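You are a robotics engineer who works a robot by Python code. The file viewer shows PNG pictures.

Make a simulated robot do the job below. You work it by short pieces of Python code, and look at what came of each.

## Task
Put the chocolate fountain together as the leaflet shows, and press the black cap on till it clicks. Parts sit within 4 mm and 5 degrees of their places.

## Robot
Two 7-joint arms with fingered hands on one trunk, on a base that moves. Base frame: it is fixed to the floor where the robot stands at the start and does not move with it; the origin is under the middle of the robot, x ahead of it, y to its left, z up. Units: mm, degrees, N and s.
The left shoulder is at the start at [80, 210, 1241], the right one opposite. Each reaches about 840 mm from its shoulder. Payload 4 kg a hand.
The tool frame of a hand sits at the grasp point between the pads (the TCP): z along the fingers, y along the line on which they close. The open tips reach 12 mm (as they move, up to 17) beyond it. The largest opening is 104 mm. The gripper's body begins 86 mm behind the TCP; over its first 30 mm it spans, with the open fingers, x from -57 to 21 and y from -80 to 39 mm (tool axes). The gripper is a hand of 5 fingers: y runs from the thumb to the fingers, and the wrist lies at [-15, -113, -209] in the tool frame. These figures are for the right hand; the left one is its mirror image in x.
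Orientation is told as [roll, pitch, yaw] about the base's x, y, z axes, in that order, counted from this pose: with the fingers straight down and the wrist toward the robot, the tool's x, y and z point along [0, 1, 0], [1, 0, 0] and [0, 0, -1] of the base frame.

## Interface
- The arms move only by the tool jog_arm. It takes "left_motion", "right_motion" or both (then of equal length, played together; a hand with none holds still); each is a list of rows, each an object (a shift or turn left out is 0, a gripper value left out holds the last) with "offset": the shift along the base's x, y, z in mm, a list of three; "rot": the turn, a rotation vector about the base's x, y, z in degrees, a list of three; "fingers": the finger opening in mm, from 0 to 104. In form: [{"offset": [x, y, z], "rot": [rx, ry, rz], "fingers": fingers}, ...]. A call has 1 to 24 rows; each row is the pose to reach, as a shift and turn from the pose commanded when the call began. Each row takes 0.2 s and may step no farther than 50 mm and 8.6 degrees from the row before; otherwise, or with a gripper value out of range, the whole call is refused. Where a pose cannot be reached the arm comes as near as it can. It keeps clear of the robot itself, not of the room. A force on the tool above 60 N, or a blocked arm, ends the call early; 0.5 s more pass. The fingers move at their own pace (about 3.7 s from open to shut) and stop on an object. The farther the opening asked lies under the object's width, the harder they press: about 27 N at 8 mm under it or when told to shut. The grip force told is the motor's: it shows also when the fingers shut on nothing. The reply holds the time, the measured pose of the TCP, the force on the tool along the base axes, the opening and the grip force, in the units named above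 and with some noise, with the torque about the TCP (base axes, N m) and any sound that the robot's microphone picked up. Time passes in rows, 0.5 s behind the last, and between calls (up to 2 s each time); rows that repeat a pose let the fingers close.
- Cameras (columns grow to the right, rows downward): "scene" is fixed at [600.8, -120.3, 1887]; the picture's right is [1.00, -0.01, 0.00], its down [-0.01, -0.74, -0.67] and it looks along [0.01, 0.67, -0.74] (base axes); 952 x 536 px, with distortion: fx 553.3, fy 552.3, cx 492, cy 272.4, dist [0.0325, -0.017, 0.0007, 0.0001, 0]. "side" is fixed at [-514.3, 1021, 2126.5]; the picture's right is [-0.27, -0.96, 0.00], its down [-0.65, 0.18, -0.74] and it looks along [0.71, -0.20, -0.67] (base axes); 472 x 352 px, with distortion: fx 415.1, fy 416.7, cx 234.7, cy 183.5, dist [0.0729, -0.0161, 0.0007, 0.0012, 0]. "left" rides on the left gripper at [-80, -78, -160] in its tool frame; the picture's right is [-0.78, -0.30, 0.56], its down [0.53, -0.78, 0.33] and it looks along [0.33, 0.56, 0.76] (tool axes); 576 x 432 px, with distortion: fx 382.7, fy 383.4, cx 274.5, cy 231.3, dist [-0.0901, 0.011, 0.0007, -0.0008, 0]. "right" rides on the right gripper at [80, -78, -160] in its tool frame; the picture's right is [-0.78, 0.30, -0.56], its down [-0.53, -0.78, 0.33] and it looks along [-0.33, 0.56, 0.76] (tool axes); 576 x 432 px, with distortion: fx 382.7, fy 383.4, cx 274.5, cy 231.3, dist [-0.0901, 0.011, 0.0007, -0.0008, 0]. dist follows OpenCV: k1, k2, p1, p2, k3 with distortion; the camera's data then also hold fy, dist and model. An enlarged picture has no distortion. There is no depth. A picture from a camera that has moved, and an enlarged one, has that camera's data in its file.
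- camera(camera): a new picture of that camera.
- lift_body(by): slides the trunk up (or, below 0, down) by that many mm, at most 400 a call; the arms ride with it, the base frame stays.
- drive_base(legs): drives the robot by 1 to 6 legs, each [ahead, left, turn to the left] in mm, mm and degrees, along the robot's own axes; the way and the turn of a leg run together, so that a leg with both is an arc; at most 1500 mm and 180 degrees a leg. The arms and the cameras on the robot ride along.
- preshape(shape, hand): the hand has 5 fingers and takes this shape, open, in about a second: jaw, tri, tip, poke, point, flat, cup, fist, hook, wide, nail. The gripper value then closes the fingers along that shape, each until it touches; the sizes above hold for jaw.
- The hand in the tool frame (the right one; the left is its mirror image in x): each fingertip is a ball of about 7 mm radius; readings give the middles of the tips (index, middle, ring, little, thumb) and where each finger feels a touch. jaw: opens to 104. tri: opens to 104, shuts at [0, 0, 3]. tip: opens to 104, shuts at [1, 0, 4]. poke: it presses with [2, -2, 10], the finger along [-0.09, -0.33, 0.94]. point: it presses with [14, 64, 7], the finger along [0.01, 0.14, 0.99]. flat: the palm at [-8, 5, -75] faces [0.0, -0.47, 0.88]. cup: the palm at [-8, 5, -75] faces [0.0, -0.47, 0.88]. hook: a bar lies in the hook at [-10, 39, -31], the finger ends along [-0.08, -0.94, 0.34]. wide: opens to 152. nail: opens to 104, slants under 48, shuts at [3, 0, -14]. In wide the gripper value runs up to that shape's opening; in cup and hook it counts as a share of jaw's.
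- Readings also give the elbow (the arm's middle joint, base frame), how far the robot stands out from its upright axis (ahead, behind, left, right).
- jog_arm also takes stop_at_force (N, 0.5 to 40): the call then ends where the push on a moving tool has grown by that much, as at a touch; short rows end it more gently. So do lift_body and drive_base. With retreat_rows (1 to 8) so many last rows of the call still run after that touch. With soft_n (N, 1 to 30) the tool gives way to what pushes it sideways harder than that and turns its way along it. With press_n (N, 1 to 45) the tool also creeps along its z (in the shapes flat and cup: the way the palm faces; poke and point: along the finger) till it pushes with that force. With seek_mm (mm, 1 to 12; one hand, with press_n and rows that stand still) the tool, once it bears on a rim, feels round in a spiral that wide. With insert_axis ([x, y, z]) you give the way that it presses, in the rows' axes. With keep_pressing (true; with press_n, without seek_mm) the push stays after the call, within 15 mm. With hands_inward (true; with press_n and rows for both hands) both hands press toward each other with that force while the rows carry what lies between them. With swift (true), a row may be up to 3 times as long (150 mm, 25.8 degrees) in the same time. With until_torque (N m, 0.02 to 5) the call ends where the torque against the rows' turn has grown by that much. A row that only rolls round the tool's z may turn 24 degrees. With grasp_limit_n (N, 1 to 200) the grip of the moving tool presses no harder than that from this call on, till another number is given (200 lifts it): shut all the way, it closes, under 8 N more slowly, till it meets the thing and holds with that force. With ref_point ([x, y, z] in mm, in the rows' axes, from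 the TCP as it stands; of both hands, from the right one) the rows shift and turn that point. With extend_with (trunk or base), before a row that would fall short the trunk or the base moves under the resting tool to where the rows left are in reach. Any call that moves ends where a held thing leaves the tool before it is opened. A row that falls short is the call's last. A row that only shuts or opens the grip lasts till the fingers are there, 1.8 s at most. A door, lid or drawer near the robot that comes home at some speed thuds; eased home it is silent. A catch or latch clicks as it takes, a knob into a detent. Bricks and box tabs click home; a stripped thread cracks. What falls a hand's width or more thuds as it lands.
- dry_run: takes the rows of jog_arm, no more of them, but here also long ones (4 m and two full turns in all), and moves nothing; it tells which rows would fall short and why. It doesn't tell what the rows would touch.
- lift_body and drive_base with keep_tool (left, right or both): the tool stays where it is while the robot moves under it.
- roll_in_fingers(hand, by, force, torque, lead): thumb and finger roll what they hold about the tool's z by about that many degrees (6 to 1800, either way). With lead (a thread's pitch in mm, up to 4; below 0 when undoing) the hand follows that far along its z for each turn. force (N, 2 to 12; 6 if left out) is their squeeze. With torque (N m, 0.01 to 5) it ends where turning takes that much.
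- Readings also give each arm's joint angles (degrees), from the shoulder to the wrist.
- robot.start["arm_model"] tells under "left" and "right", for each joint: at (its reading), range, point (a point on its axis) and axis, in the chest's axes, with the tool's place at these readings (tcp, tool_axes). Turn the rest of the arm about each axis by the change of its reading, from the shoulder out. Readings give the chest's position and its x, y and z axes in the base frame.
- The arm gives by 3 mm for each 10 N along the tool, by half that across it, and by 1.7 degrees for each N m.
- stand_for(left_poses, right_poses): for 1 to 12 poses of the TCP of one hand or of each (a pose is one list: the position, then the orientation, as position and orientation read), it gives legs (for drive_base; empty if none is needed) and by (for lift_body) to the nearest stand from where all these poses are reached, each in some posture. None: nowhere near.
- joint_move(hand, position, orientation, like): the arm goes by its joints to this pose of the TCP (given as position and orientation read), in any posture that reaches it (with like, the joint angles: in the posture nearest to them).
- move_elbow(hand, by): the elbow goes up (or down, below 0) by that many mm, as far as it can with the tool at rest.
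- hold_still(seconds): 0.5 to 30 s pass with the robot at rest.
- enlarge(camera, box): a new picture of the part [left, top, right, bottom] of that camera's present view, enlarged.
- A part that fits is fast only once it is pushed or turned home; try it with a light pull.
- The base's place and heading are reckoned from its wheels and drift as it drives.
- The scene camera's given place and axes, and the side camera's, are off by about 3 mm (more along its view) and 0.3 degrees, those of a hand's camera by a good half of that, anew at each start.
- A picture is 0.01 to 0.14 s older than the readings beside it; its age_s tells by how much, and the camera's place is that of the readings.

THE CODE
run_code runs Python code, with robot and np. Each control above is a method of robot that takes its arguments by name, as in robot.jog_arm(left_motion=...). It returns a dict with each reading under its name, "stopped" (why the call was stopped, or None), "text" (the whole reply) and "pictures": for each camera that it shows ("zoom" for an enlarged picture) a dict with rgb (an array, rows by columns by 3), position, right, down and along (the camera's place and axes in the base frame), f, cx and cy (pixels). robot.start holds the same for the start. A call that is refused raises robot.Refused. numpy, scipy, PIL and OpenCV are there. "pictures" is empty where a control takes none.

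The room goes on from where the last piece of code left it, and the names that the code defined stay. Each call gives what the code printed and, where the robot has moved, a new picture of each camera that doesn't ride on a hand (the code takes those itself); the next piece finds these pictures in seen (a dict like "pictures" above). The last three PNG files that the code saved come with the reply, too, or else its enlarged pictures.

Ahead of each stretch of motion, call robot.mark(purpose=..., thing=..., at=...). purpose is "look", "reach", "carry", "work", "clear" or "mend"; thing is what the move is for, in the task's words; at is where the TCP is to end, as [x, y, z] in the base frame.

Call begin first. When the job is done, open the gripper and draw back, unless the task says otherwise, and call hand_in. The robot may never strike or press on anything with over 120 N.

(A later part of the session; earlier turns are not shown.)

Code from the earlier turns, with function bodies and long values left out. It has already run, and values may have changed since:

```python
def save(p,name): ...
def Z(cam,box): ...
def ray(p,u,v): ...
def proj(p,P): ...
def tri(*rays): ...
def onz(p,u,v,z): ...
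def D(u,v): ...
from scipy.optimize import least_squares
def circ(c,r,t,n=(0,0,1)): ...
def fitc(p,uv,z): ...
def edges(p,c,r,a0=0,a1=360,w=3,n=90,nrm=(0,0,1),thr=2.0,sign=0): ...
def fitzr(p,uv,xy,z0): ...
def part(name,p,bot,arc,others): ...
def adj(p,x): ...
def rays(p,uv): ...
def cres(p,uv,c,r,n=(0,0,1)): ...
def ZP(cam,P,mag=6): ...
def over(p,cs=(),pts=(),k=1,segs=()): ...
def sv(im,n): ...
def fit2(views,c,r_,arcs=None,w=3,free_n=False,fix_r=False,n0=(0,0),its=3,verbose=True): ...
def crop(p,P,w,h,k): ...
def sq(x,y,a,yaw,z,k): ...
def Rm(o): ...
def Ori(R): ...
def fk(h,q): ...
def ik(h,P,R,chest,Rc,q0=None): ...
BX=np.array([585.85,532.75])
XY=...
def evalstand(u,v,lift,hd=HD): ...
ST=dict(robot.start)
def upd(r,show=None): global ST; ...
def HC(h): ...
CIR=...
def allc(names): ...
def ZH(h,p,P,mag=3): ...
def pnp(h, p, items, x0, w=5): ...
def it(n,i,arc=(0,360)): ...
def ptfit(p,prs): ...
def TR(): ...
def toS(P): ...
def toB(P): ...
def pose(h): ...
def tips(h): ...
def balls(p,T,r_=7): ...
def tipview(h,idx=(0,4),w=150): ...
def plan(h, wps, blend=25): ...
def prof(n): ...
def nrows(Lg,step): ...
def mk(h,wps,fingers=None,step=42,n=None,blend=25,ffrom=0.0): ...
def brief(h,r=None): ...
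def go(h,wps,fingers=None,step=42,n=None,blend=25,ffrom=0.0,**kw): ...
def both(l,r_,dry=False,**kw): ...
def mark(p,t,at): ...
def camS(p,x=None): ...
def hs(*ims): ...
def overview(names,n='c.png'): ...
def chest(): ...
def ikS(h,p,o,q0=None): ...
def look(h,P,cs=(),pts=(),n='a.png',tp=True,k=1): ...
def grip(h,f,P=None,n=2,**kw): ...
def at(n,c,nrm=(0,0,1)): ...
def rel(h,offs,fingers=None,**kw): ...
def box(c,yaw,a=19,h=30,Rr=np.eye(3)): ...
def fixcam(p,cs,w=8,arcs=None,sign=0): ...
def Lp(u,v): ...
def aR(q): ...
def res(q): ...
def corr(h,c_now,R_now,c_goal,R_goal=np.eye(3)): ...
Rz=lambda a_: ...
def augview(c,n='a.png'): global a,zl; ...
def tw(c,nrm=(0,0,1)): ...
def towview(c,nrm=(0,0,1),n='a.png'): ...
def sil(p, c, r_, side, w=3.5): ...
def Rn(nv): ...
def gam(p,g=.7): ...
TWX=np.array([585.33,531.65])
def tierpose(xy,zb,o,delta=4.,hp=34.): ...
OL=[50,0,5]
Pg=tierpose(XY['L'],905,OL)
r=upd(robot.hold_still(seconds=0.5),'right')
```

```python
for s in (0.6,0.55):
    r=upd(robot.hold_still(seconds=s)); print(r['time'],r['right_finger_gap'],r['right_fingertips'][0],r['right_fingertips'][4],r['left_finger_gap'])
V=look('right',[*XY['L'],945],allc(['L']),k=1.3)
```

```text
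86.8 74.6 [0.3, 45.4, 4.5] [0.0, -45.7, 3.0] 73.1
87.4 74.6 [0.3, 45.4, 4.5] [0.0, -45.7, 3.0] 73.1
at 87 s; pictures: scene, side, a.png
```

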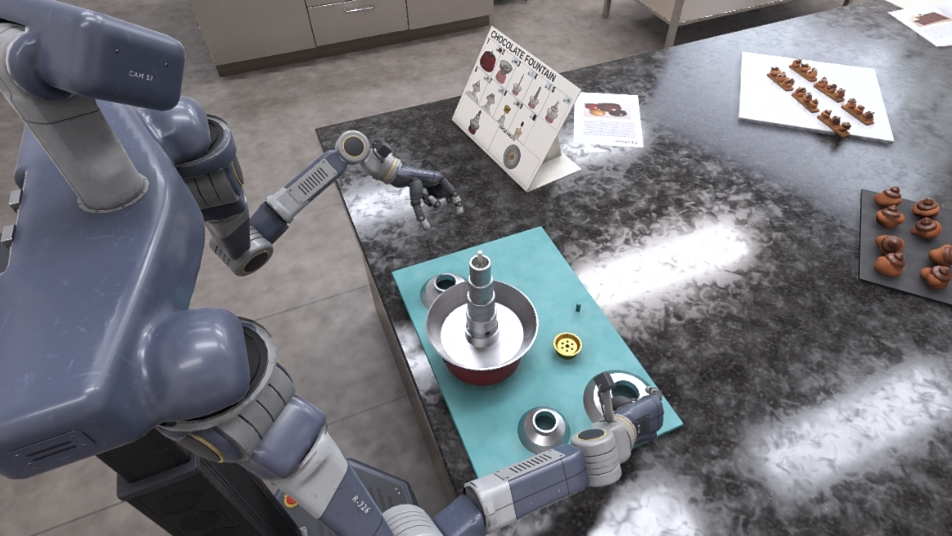

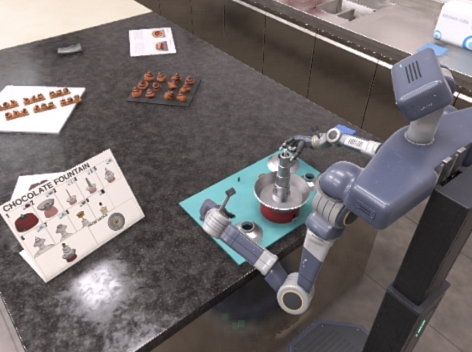

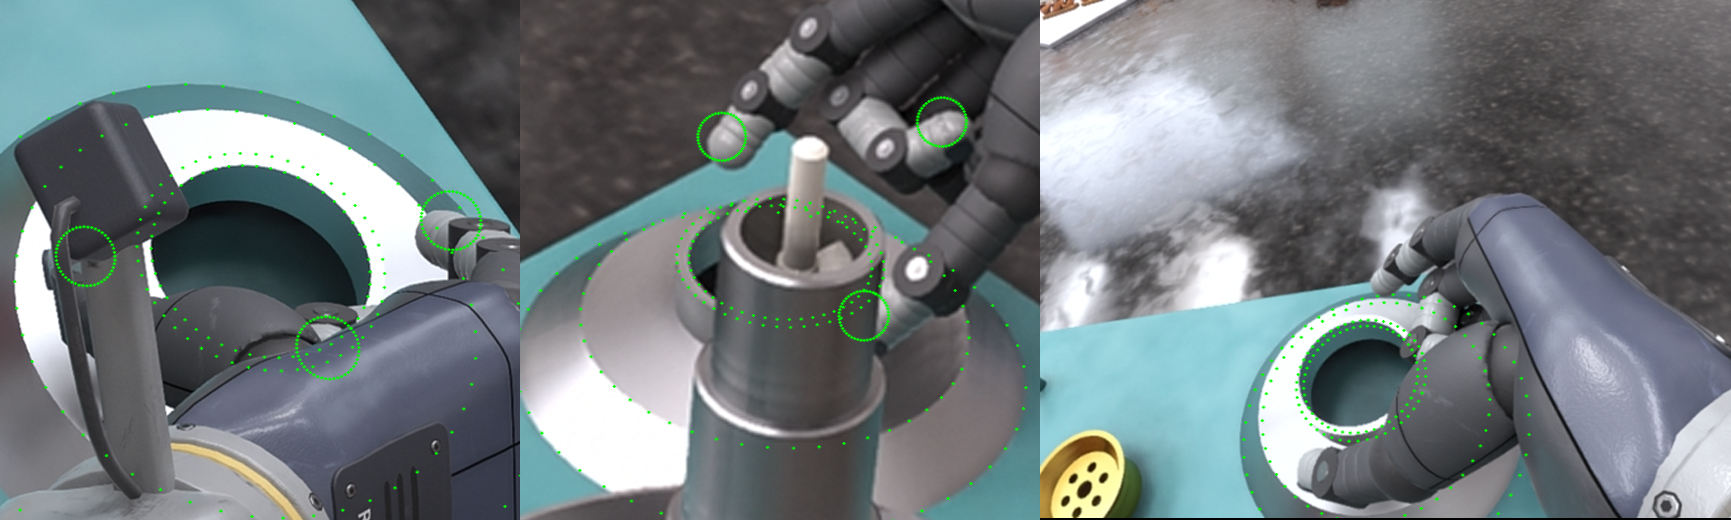

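```python
Pg=tierpose(XY['L']+[.6,0],905,OL,hp=34.7)
r=go('right',[(Pg,OL)],step=6,stop_at_force=3); print(Pg)
V=look('right',[*XY['L'],945],allc(['L']),k=1.3,n='b.png')
if r['stopped'] is None:
    r=grip('right',0,n=2,grasp_limit_n=14)
    V=look('right',[*XY['L'],945],allc(['L']),k=1.3)
```

```text
right S [858.9 408.1 941.2] [50.  -0.1  5.1] F [-0.2, -1.1, 0.8] T [0.01, -0.02, -0.01] gap 74.6 grip 0.1 time: 89.0 | right joints allow a turn about the tool's z of: [0.0, 0.0]
[860.39565411 408.19164238 942.07831416]
right S [860.9 405.9 940.1] [50.  -0.1  5. ] F [0.8, 0.0, 1.0] T [-0.02, 0.03, 0.03] gap 51.5 grip 14.2 time: 90.8 | left_mean force: [0.13, 0.17, 0.09] | right_mean force: [0.15, -0.07, 0.09] | right_touch: [[-0.1, 28.6, 5.4], -, -, -, [0.5, -31.0, 5.5]] | right joints allow a turn about the tool's z of: [0.0, 0.0]
[[0.6, 31.1, 3.7], [-9.0, -3.1, -55.2], [-25.5, -7.3, -62.5], [-35.7, -6.5, -69.1], [0.1, -34.3, 2.9]]
at 91 s; pictures: scene, side, b.png, a.png
```

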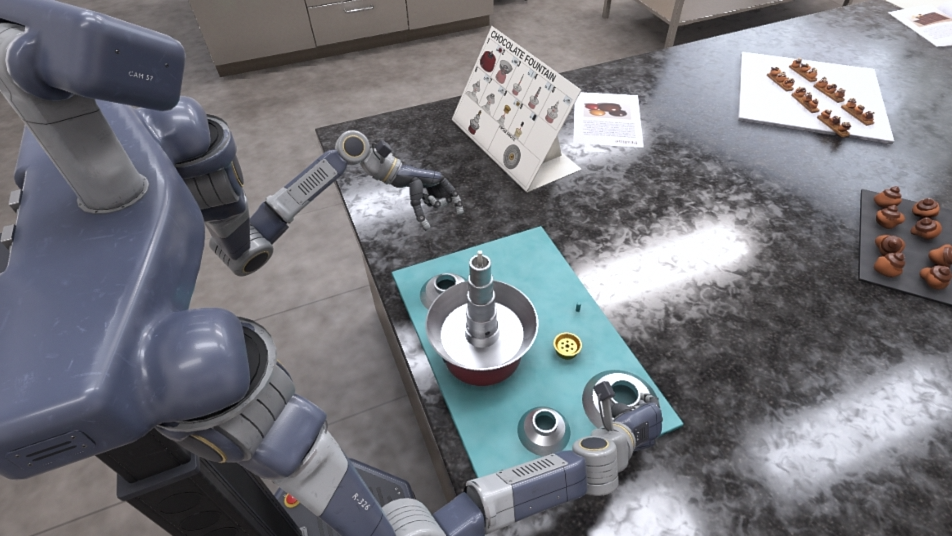

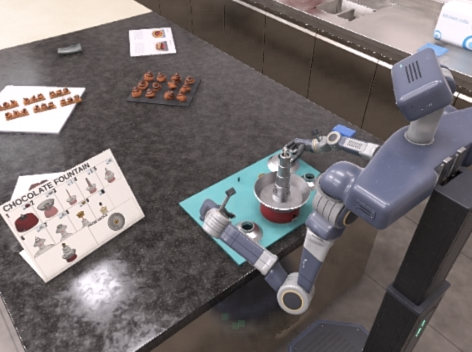

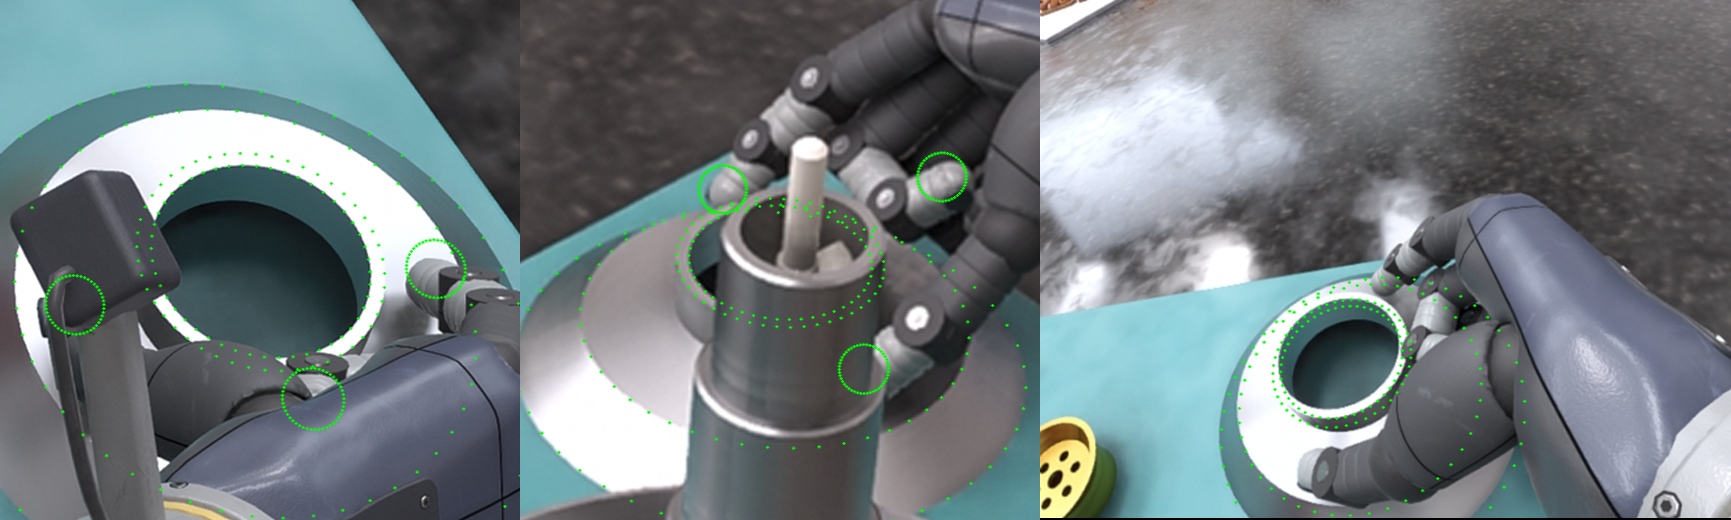

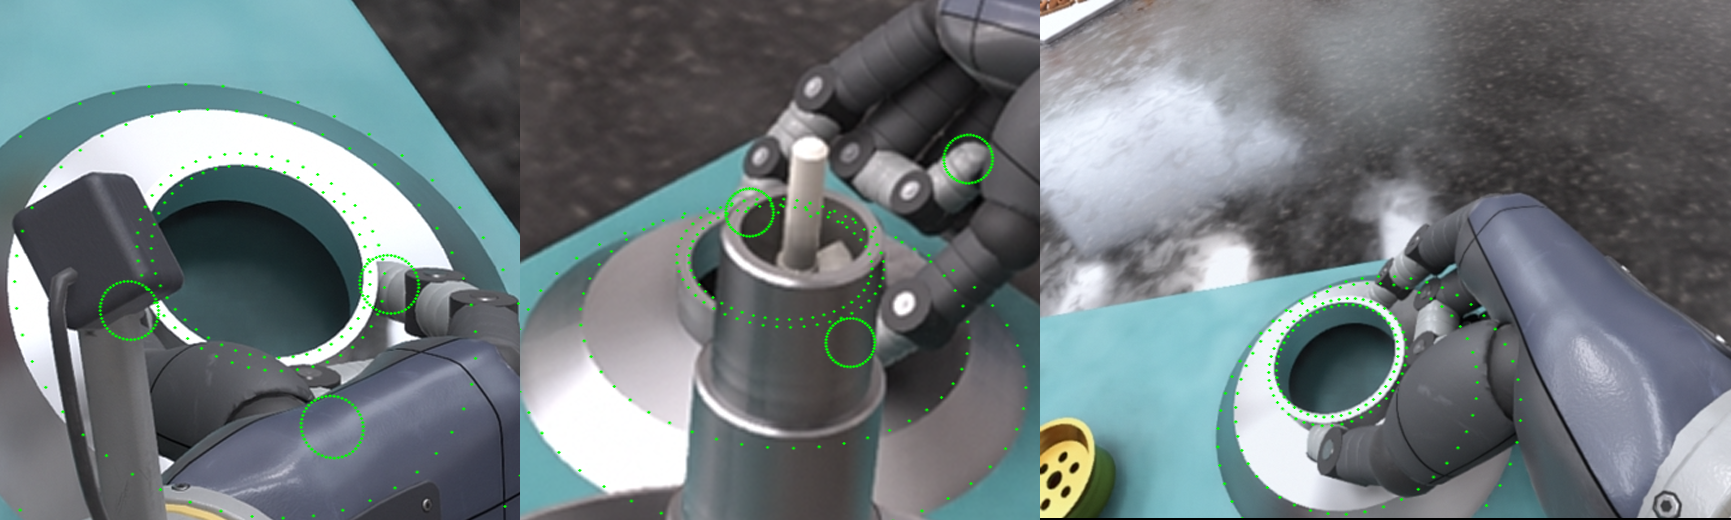

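```python
P,R=pose('right'); off=P-np.array([857.5,415,905])
def cw(xy,z): return (np.array([*xy,z])+off,None)
wp=[cw([857.5,415],1010),cw([760,460],1250),cw(TWX,1245)]
rows=mk('right',wp,step=34,blend=[50,70]); t=robot.dry_run(right_motion=rows)['text']; print(len(rows),t)
rows2=mk('right',wp+[cw(TWX,1026)],n=24,blend=[50,70,10]); t2=robot.dry_run(right_motion=rows2)['text']; print(t2)
if t.startswith('every') and t2.startswith('every'):
    mark('carry','large tier down the tower',cw(TWX,1026)[0])
    r=upd(robot.jog_arm(right_motion=rows+[rows[-1]])); brief('right',r); print(ST['right_elbow'],ST['right_joint angles'],ST['right_fingertips'])
    c=np.array([*TWX,1245]); V=look('right',c+[0,0,25],at('L',c),tp=False,k=.85)
```

```text
19 every row is in reach
right fingertips at the last pose, as now bent (base frame): [[613.0, 520.0, 1284.0], [583.0, 466.0, 1314.0], [580.0, 449.0, 1307.0], [581.0, 438.0, 1302.0], [547.0, 514.0, 1284.0]]
every row is in reach
right fingertips at the last pose, as now bent (base frame): [[613.0, 520.0, 1065.0], [583.0, 466.0, 1095.0], [580.0, 449.0, 1088.0], [581.0, 438.0, 1083.0], [547.0, 514.0, 1065.0]]
right S [ 587.8  522.5 1282.2] [50.4  0.   5. ] F [0.4, 0.4, -1.0] T [-0.01, -0.02, -0.02] gap 50.6 grip 14.1 time: 95.7 | right_touch: [[-0.8, 29.3, 5.8], -, -, -, [1.3, -30.1, 3.8]] | right joints allow a turn about the tool's z of: [70.0, -70.0]
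[586.4, 101.0, 1245.6] [32.6, 68.2, -63.9, 126.3, 37.7, -85.3, 110.0] [[-1.0, 31.5, 3.9], [-8.6, -1.1, -59.1], [-25.8, -3.7, -66.4], [-37.2, -4.9, -70.2], [1.5, -35.3, 3.3]]
at 96 s; pictures: scene, side, a.png
```

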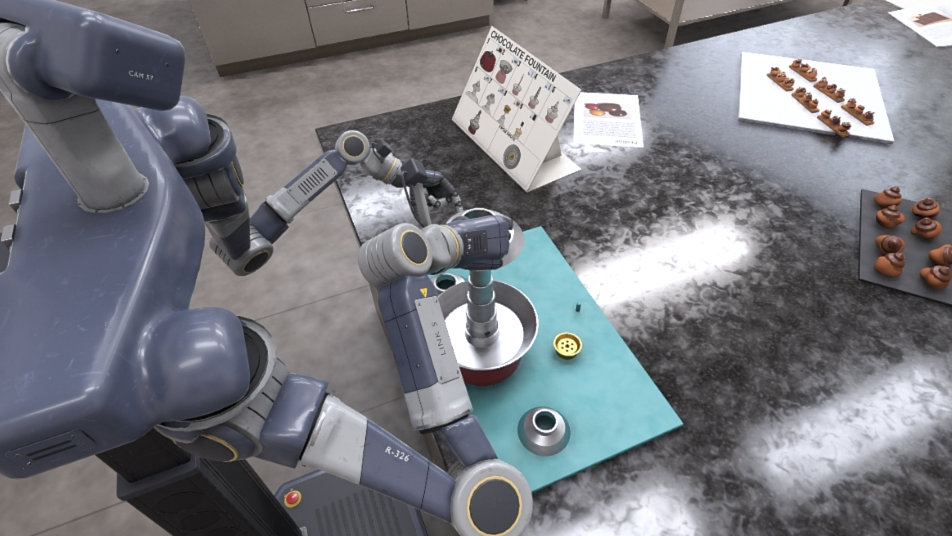

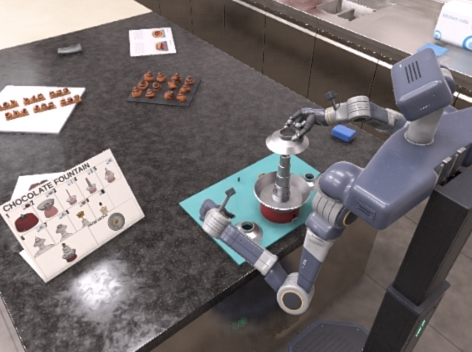

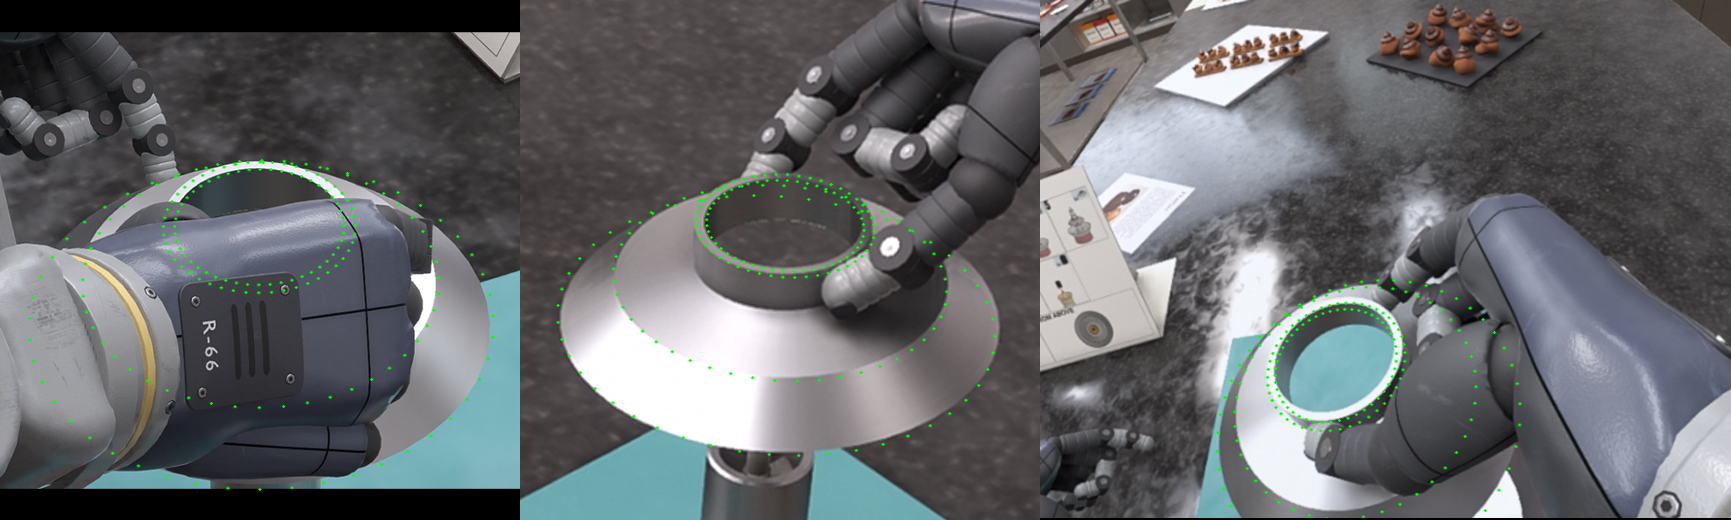

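```python
def rigid(obs,c,w=4,n0=(0,0),zprior=None):
    # obs: (view,h,r,arc,weight)
    x=np.r_[c,n0].astype(float)
    def cc(x,h): nv=np.array([x[3],x[4],1]); nv/=np.linalg.norm(nv); return x[:3]+nv*h,nv
    for ww in (w,2.5,1.8):
        Es=[edges(p,cc(x,h)[0],r_,*arc,w=ww,n=40,nrm=cc(x,h)[1],thr=4) for p,h,r_,arc in obs]
        def res(y): return np.r_[np.concatenate([cres(p,E,cc(y,h)[0],r_,cc(y,h)[1]) for (p,h,r_,arc),E in zip(obs,Es) if len(E)]),(y[2]-c[2])/(zprior or 1e3)]
        f=least_squares(res,x,loss='cauchy',f_scale=.4,x_scale=[1,1,1,.02,.02]); x=f.x
    print('pose',x[:3].round(2),'lean',np.degrees(x[3:]).round(2),[(len(E),round(float(np.median(abs(cres(p,E,cc(x,h)[0],r_,cc(x,h)[1])))),2)) for (p,h,r_,arc),E in zip(obs,Es) if len(E)])
    return x[:3],cc(x,0)[1]
def tierfit(n,V,c,sarcs,darcs=((60,250),(70,200),(50,200)),**kw):
    C=CIR[n]; ci=[C[0],C[3],C[1]]
    obs=[(V[1],h,r_,a_) for (h,r_),a_ in zip(ci,darcs) if a_]+[(V[0],h,r_,a_) for (h,r_),a_ in zip(ci,sarcs) if a_]
    return rigid(obs,c,**kw)
cb,nv=tierfit('L',V,c,[(-50,40),None,(40,140)],darcs=((60,270),(70,230),(-20,200)))
cc_=cb+nv*30
Pg,Rg=corr('right',cc_,Rn(nv),[*TWX,1086+30]); print(Pg,Ori(Rg))
assert np.linalg.norm(cc_[:2]-TWX)<4
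r=go('right',[(Pg+[0,0,125],Rg),(Pg,Rg)],step=20,blend=10)
c=np.array([*TWX,1086]); V=look('right',c+[0,0,25],at('L',c),tp=False,k=.85)
```

```text
pose [ 584.17  530.8  1245.96] lean [1.74 2.17] [(40, 0.25), (35, 0.48), (40, 0.3), (40, 0.17), (40, 0.27)]
[ 587.88788233  521.96073991 1121.98871954] [52.41365798 -1.92057624  4.91624408]
right S [ 585.1  524.  1121.9] [52.4 -1.7  5. ] F [-0.7, -0.4, -1.9] T [0.0, 0.0, 0.01] gap 49.9 grip 13.8 time: 98.2 | right_touch: [[-0.3, 27.7, 5.1], -, -, -, [-0.1, -30.1, 3.9]] | right joints allow a turn about the tool's z of: [100.0, -340.0]
at 98 s; pictures: scene, side, a.png
```

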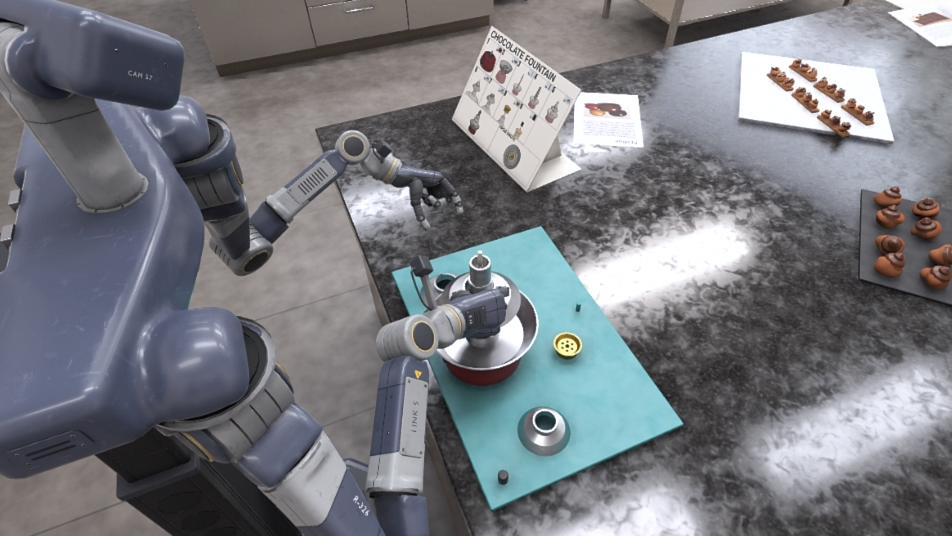

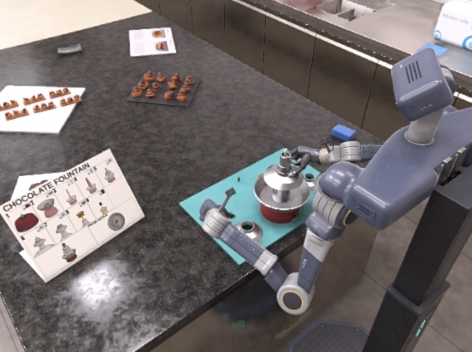

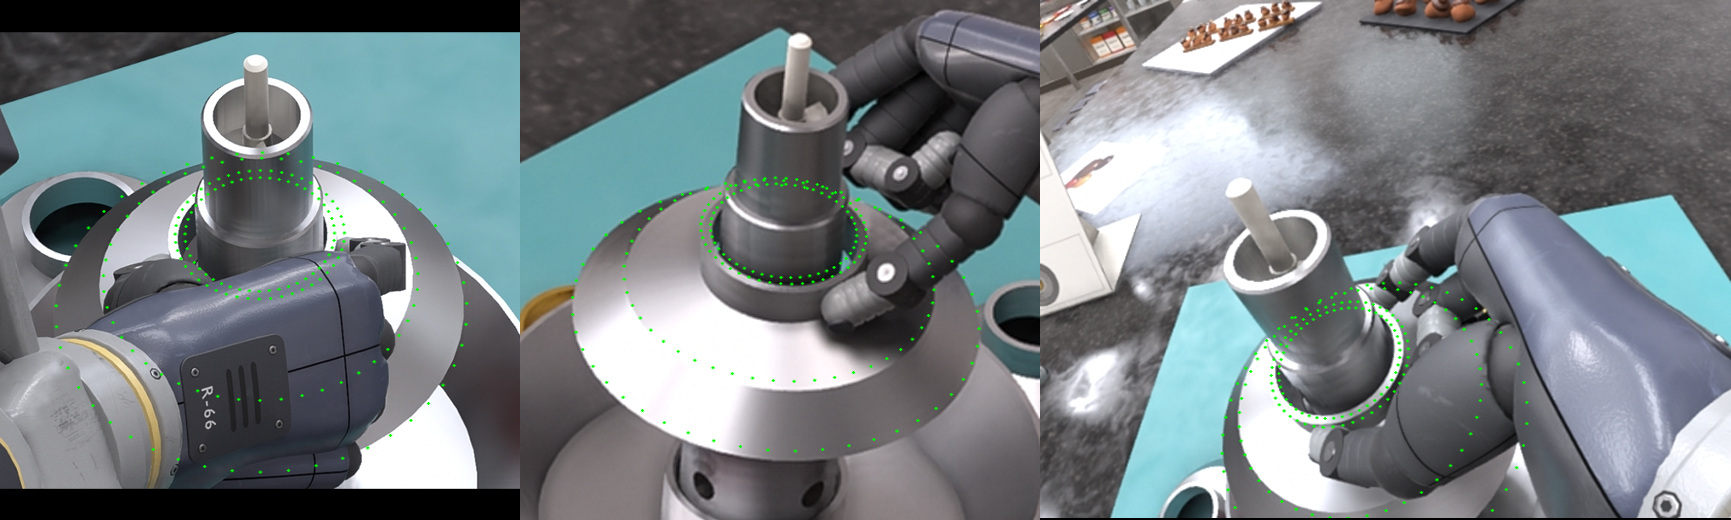

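```python
cb,nv=rigid([(V[1],0,75.05,(60,270)),(V[1],17.1,56.8,(50,200)),(V[1],25,30.05,(80,175)),(V[0],0,75.05,(-50,60)),(V[0],0,75.05,(120,175)),(V[0],17.1,56.8,(10,65)),(V[0],17.1,56.8,(115,170))],c+[-1,0,-1],w=5)
print('collar',cb+nv*25)
t=np.array([*TWX,1187.6]); fit2([ZP('scene',t),ZP('side',t)],t,14.85,w=3,fix_r=True)
def axis_sil(V,z,r_,xy=None):
    cc=np.array([*(TWX if xy is None else xy),z]); A=[];b=[]
    for p in V[:2]:
        L_,R_=sil(p,cc,r_,-1,2),sil(p,cc,r_,1,2); A.append(R_[2][:2]); b.append((L_[0]+R_[0])/2); print('  r',round((R_[0]-L_[0])/2,2),L_[1],R_[1],end='')
    return cc[:2]+np.linalg.solve(A,b)
print(axis_sil(V,1172,19)); 
a=crop(V[0],cb+[0,0,25],530,530,1.5); b=crop(V[1],cb+[0,0,25],265,265,3); sv(hs(over(a,at('L',cb,nv)),over(b,at('L',cb,nv))),'a.png')
```

```text
pose [ 584.24  531.56 1084.69] lean [-1.95  0.12] [(40, 0.31), (27, 0.12), (40, 0.21), (40, 0.2), (40, 0.12), (40, 0.17), (40, 0.14)]
collar [ 583.38925703  531.61050594 1109.67488201]
[ 585.34  531.61 1187.57   14.85] tilt [ 0. -0.] [55, 54] res 0.28
  r 19.0 106.7 83.9  r 18.93 81.3 44.7[585.3216833 532.065835 ]
at 98 s; pictures: a.png
```

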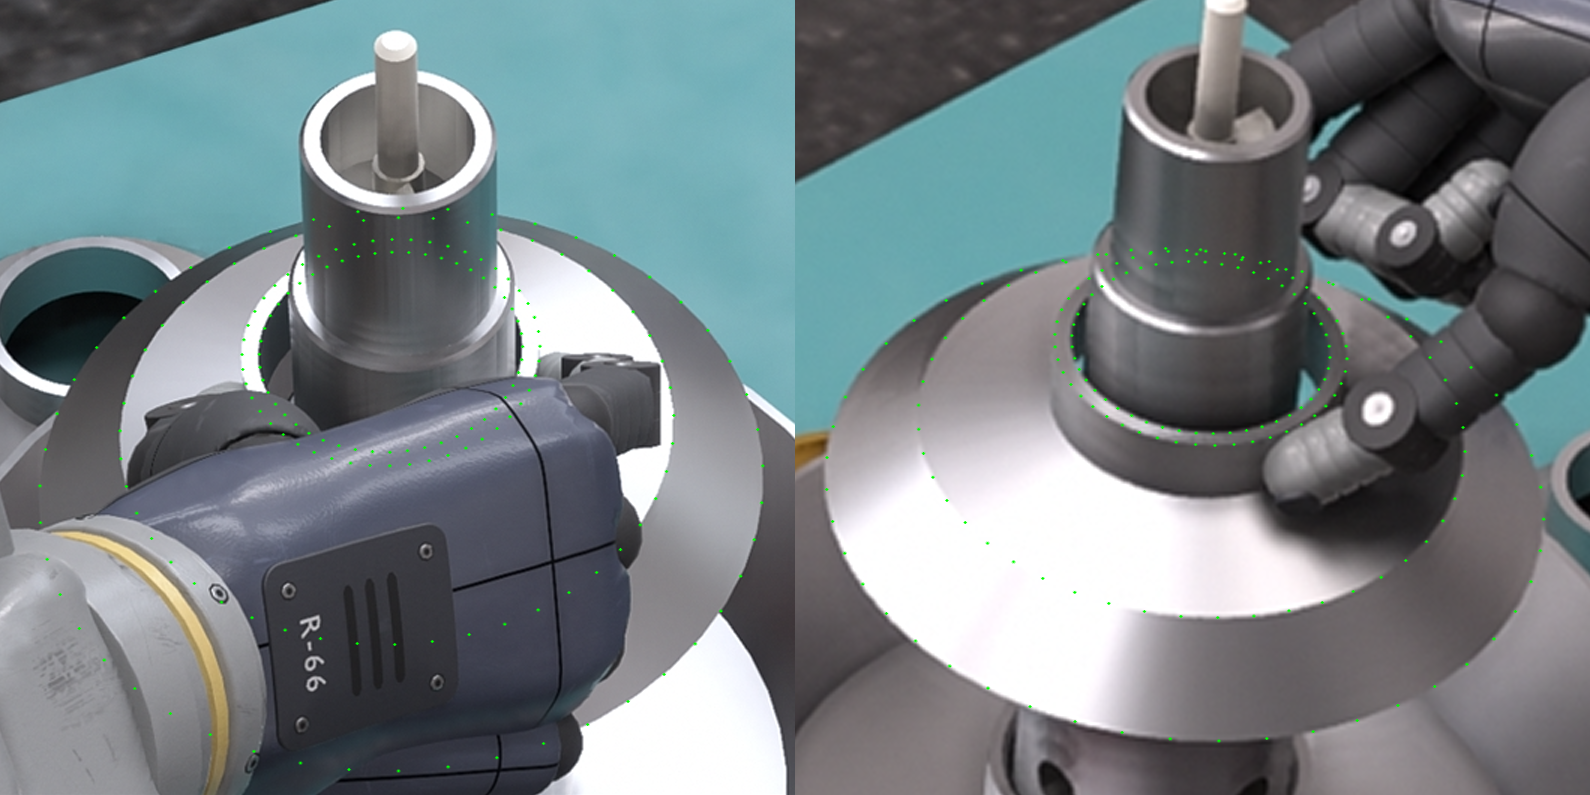

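```python
TWX=np.array([585.35,531.85])
cc_=cb+nv*25
Pg,Rg=corr('right',cc_,Rn(nv),[*TWX,1106])
r=go('right',[(Pg,Rg),(Pg-[0,0,58],Rg)],step=5,blend=1,stop_at_force=3.5)
P,_=pose('right'); c=np.array([*TWX,1081+P[2]-Pg[2]]); print(c); V=look('right',c+[0,0,25],at('L',c),tp=False,k=.85)
```

```text
right S [ 589.4  523.3 1064.8] [52.6  0.   5. ] F [0.1, -0.3, -0.8] T [0.01, -0.03, 0.04] gap 50.2 grip 14.4 time: 102.0 | right_touch: [[-0.9, 29.2, 5.7], -, -, -, [0.6, -30.7, 3.9]] | right joints allow a turn about the tool's z of: [120.0, -330.0] | stopped in row 16 (right hand): the force on the tool changed by as much as was asked; the commanded pose now lies on the row's line, as far along as the tool got
[ 585.35       531.85      1027.6563389]
at 102 s; pictures: scene, side, a.png
```

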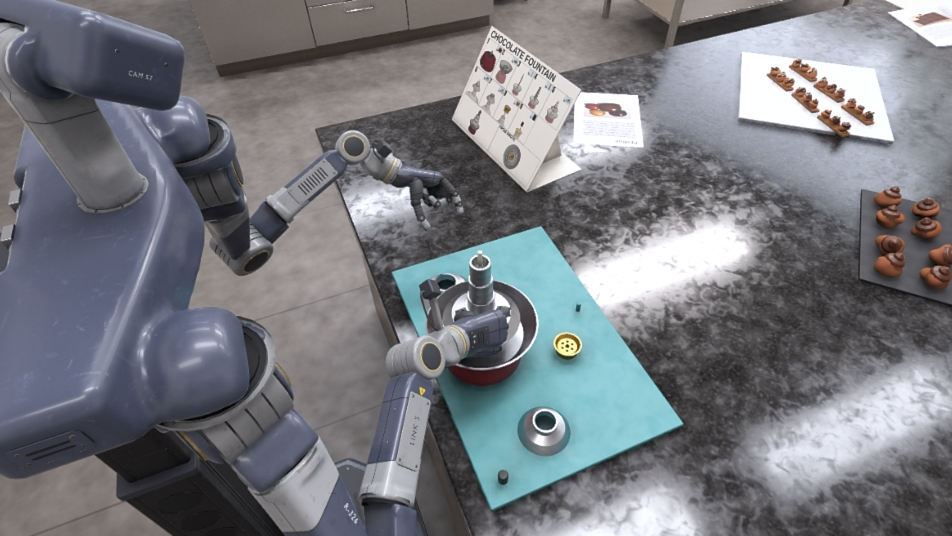

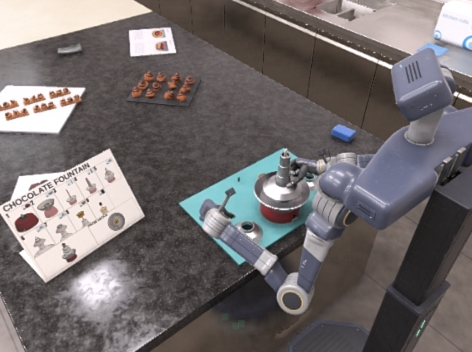

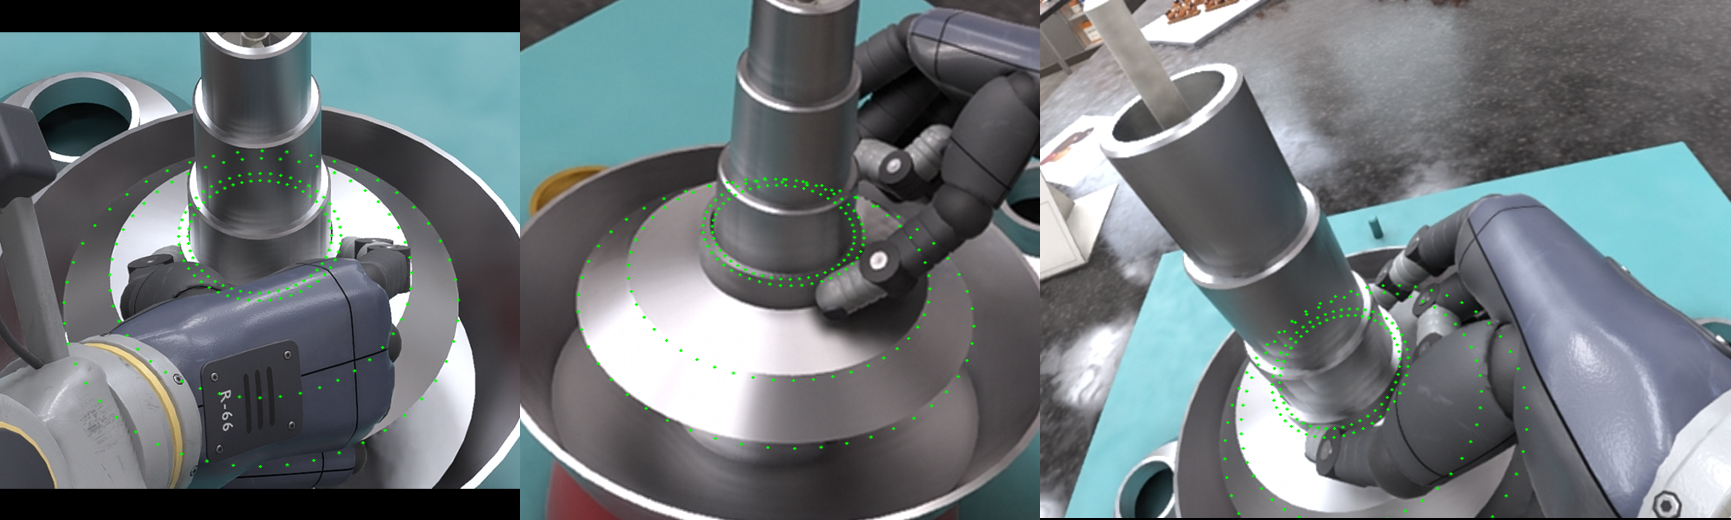

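```python
P,R=pose('right')
mark('clear','large tier',P-R[:,2]*70)
r=rel('right',[[0,0,0]],fingers=76,grasp_limit_n=200)
OM=[-50,0,28]; OS=[0,0,30]
PgM=tierpose(XY['M'],905,OM,delta=3,hp=34.7)
l=dict(wps=[(PgM+[-4,12,55],OM),(PgM+[0,0,20],OM)],fingers=70,blend=25,step=36)
rr=dict(wps=[(P-R[:,2]*75,None),([680,385,1095],[15,0,24]),([*XY['S'],1030],OS)],blend=[35,40],step=36)
both(l,rr,dry=True)
c=np.array([*TWX,1029.5]); V=look('right',c+[0,0,25],at('L',c),k=.85)
```

```text
right S [ 589.2  523.  1064.9] [52.6  0.   5. ] F [0.8, 0.2, 0.0] T [-0.03, -0.04, -0.01] gap 77.0 grip 0.1 time: 103.5 | left_mean force: [0.11, 0.19, 0.05] | right_mean force: [0.37, 0.02, 0.08] | right joints allow a turn about the tool's z of: [120.0, -330.0]
14 every row is in reach
left fingertips at the last pose, as now bent (base frame): [[535.0, 710.0, 963.0], [473.0, 728.0, 991.0], [462.0, 742.0, 983.0], [455.0, 752.0, 978.0], [458.0, 671.0, 964.0]]
right fingertips at the last pose, as now bent (base frame): [[736.0, 370.0, 1031.0], [699.0, 338.0, 1082.0], [704.0, 323.0, 1092.0], [708.0, 312.0, 1098.0], [656.0, 325.0, 1032.0]]
at 104 s; pictures: scene, side, a.png
```

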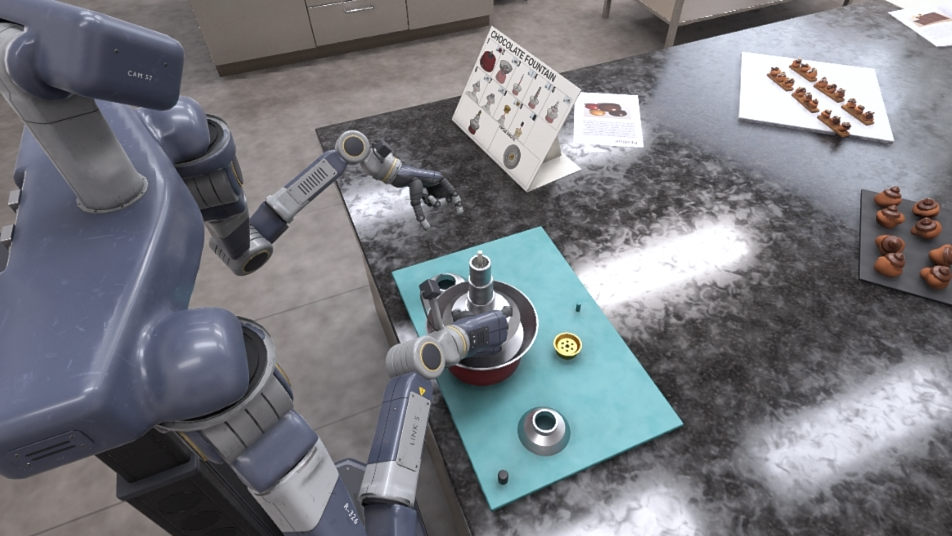

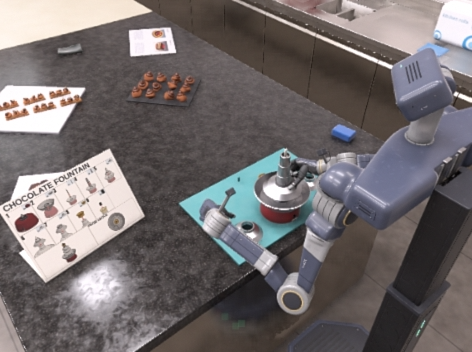

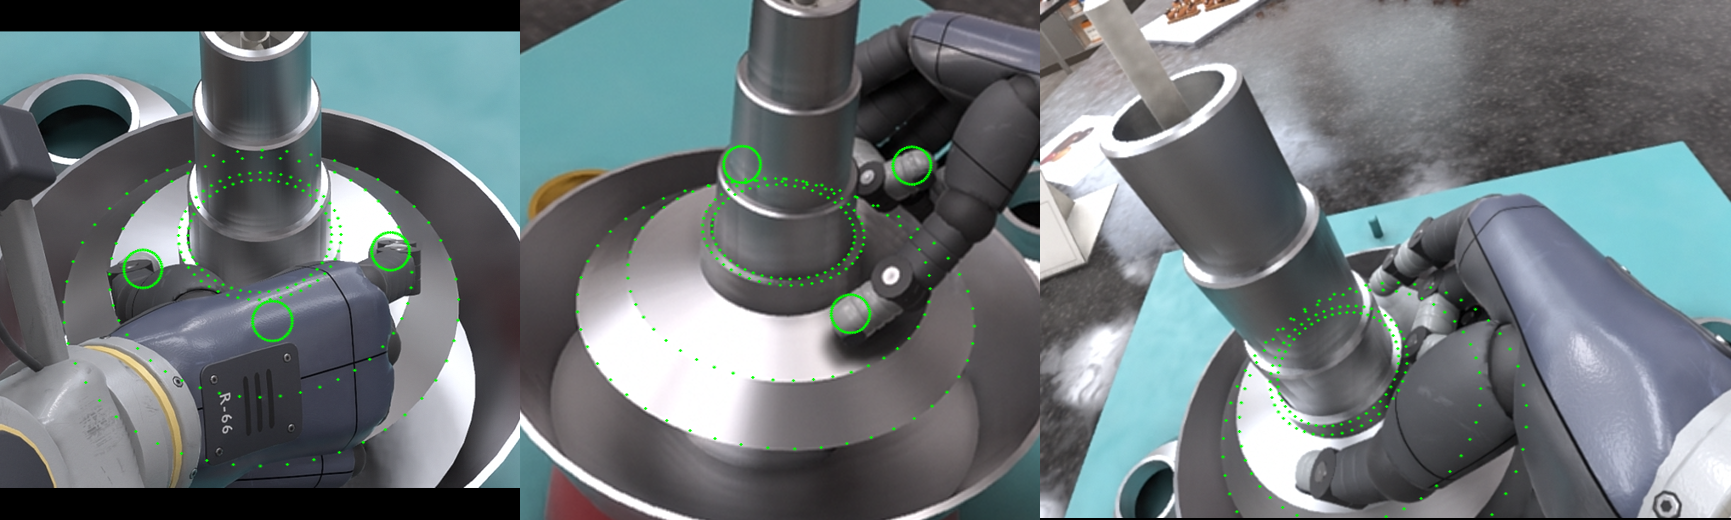

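```python
mark('reach','middle tier',PgM)
both(l,rr); print(ST['left_elbow'],ST['left_joint angles'],ST['right_elbow'],ST['right_joint angles'],ST['left_fingertips'])
c=np.array([*TWX,1029]); V=[ZP('scene',c+[0,0,25]),ZP('side',c+[0,0,25])]
cL,nL=rigid([(V[1],0,75.05,(60,270)),(V[1],17.1,56.8,(50,250)),(V[0],0,75.05,(130,410)),(V[0],17.1,56.8,(130,410))],c)
V=look('left',[*XY['M'],945],allc(['M']),k=1.3)
```

```text
left S [500.  702.3 960.8] [-49.9   0.   28. ] F [-0.5, -0.1, 0.6] T [0.01, 0.01, 0.02] gap 71.1 grip 0.0 
right S [ 702.1  358.  1030.8] [ 0.1  0.  29.7] F [-0.8, -0.1, 0.6] T [-0.01, 0.0, -0.01] gap 77.0 grip 0.1 time: 107.2 | left joints allow a turn about the tool's z of: [150.0, -180.0] | right joints allow a turn about the tool's z of: [130.0, -20.0]
[141.3, 548.8, 1062.7] [92.4, 1.6, -60.7, 90.6, 58.9, -75.5, -16.2] [569.6, 6.9, 1374.9] [51.6, 90.4, -117.0, 106.6, 42.1, -45.8, 74.0] [[-0.6, 41.6, 3.6], [8.1, -4.7, -47.3], [25.6, -6.6, -54.3], [37.0, -7.6, -61.0], [0.3, -42.7, 2.8]]
pose [ 585.24  532.   1029.08] lean [-0.31  0.21] [(40, 0.17), (29, 0.3), (29, 0.21), (38, 0.22)]
at 107 s; pictures: scene, side, a.png
```

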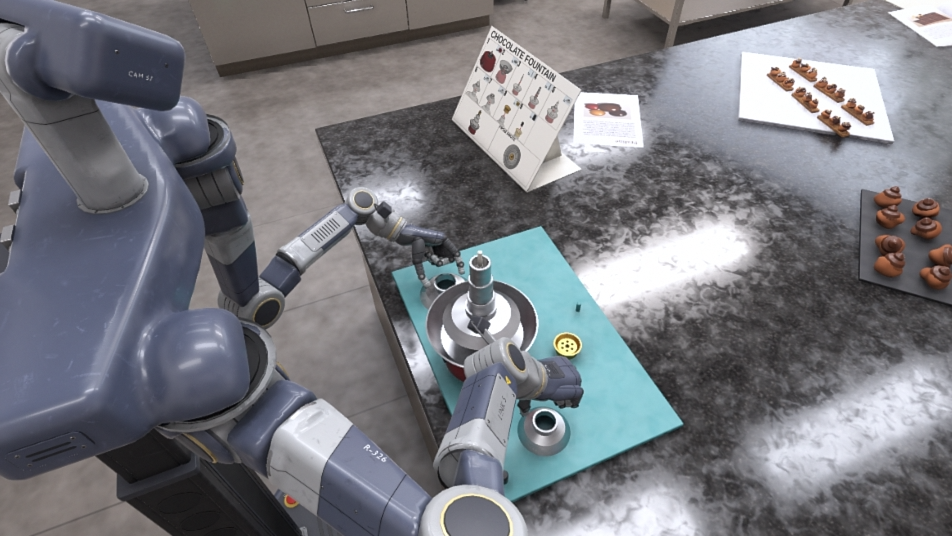

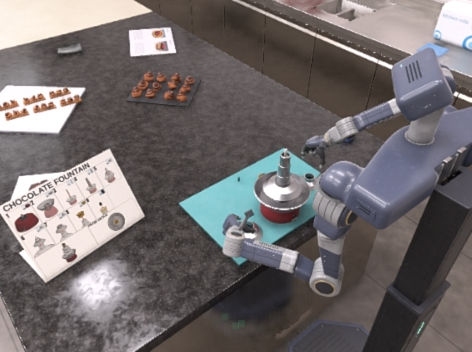

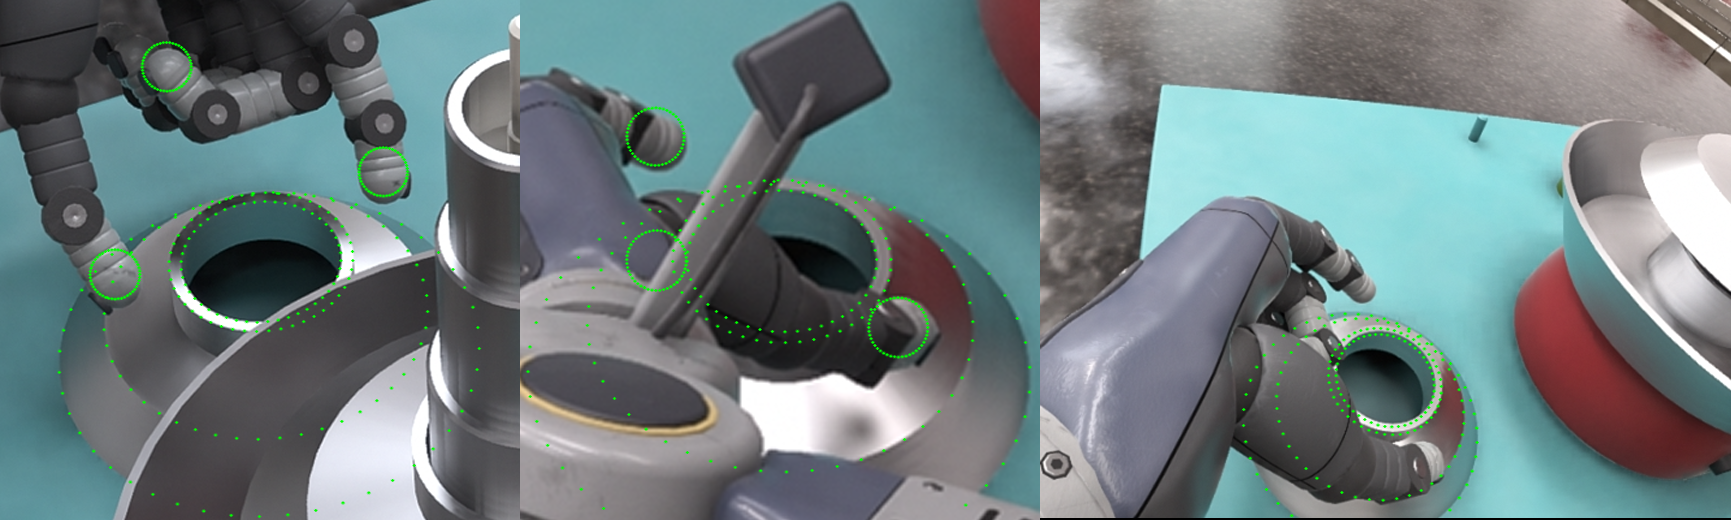

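```python
r=rel('left',[[.1,0,-4],[.2,0,-9],[.2,0,-14],[.2,0,-18],[.2,0,-19.6]],stop_at_force=3); print(PgM)
if r['stopped'] is None:
    r=grip('left',0,n=2,grasp_limit_n=14)
V=look('left',[*XY['M'],945],allc(['M']),k=1.3)
P,R=pose('left'); off=P-np.array([*XY['M'],905])
u=(XY['M']-BX)/np.linalg.norm(XY['M']-BX)
wp=[cw(XY['M']+u*14,1030),cw(XY['M']-u*25,1248),cw(TWX,1242)]
rows=mk('left',wp,step=34,blend=[40,60]); print(len(rows),robot.dry_run(left_motion=rows)['text'])
print(robot.dry_run(left_motion=mk('left',wp+[cw(TWX,1075)],n=24,blend=[40,60,10]))['text'])
```

```text
left S [500.2 702.  941.4] [-49.9   0.   28. ] F [-0.1, 1.3, 0.2] T [0.01, -0.01, -0.01] gap 71.1 grip 0.1 time: 108.6 | left joints allow a turn about the tool's z of: [140.0, -190.0]
[500.26093181 702.35143804 942.07831416]
left S [500.3 702.  941.4] [-49.9   0.   28. ] F [0.2, 1.1, -0.2] T [0.0, -0.02, -0.01] gap 44.9 grip 14.0 time: 110.7 | left_mean force: [0.1, 0.15, 0.13] | left_touch: [[-0.1, 25.4, 4.7], -, -, -, [-0.8, -27.8, 4.1]] | right_mean force: [-0.02, -0.11, -0.02] | left joints allow a turn about the tool's z of: [140.0, -190.0]
[[0.1, 29.6, 3.4], [8.9, -3.9, -54.6], [24.9, -7.0, -62.8], [35.7, -6.9, -67.8], [-0.2, -32.0, 3.4]]
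17 every row is in reach
left fingertips at the last pose, as now bent (base frame): [[604.0, 538.0, 1281.0], [552.0, 567.0, 1312.0], [541.0, 581.0, 1305.0], [536.0, 591.0, 1299.0], [550.0, 510.0, 1281.0]]
every row is in reach
left fingertips at the last pose, as now bent (base frame): [[604.0, 538.0, 1114.0], [552.0, 567.0, 1145.0], [541.0, 581.0, 1138.0], [536.0, 591.0, 1132.0], [550.0, 510.0, 1114.0]]
at 111 s; pictures: scene, side, a.png
```

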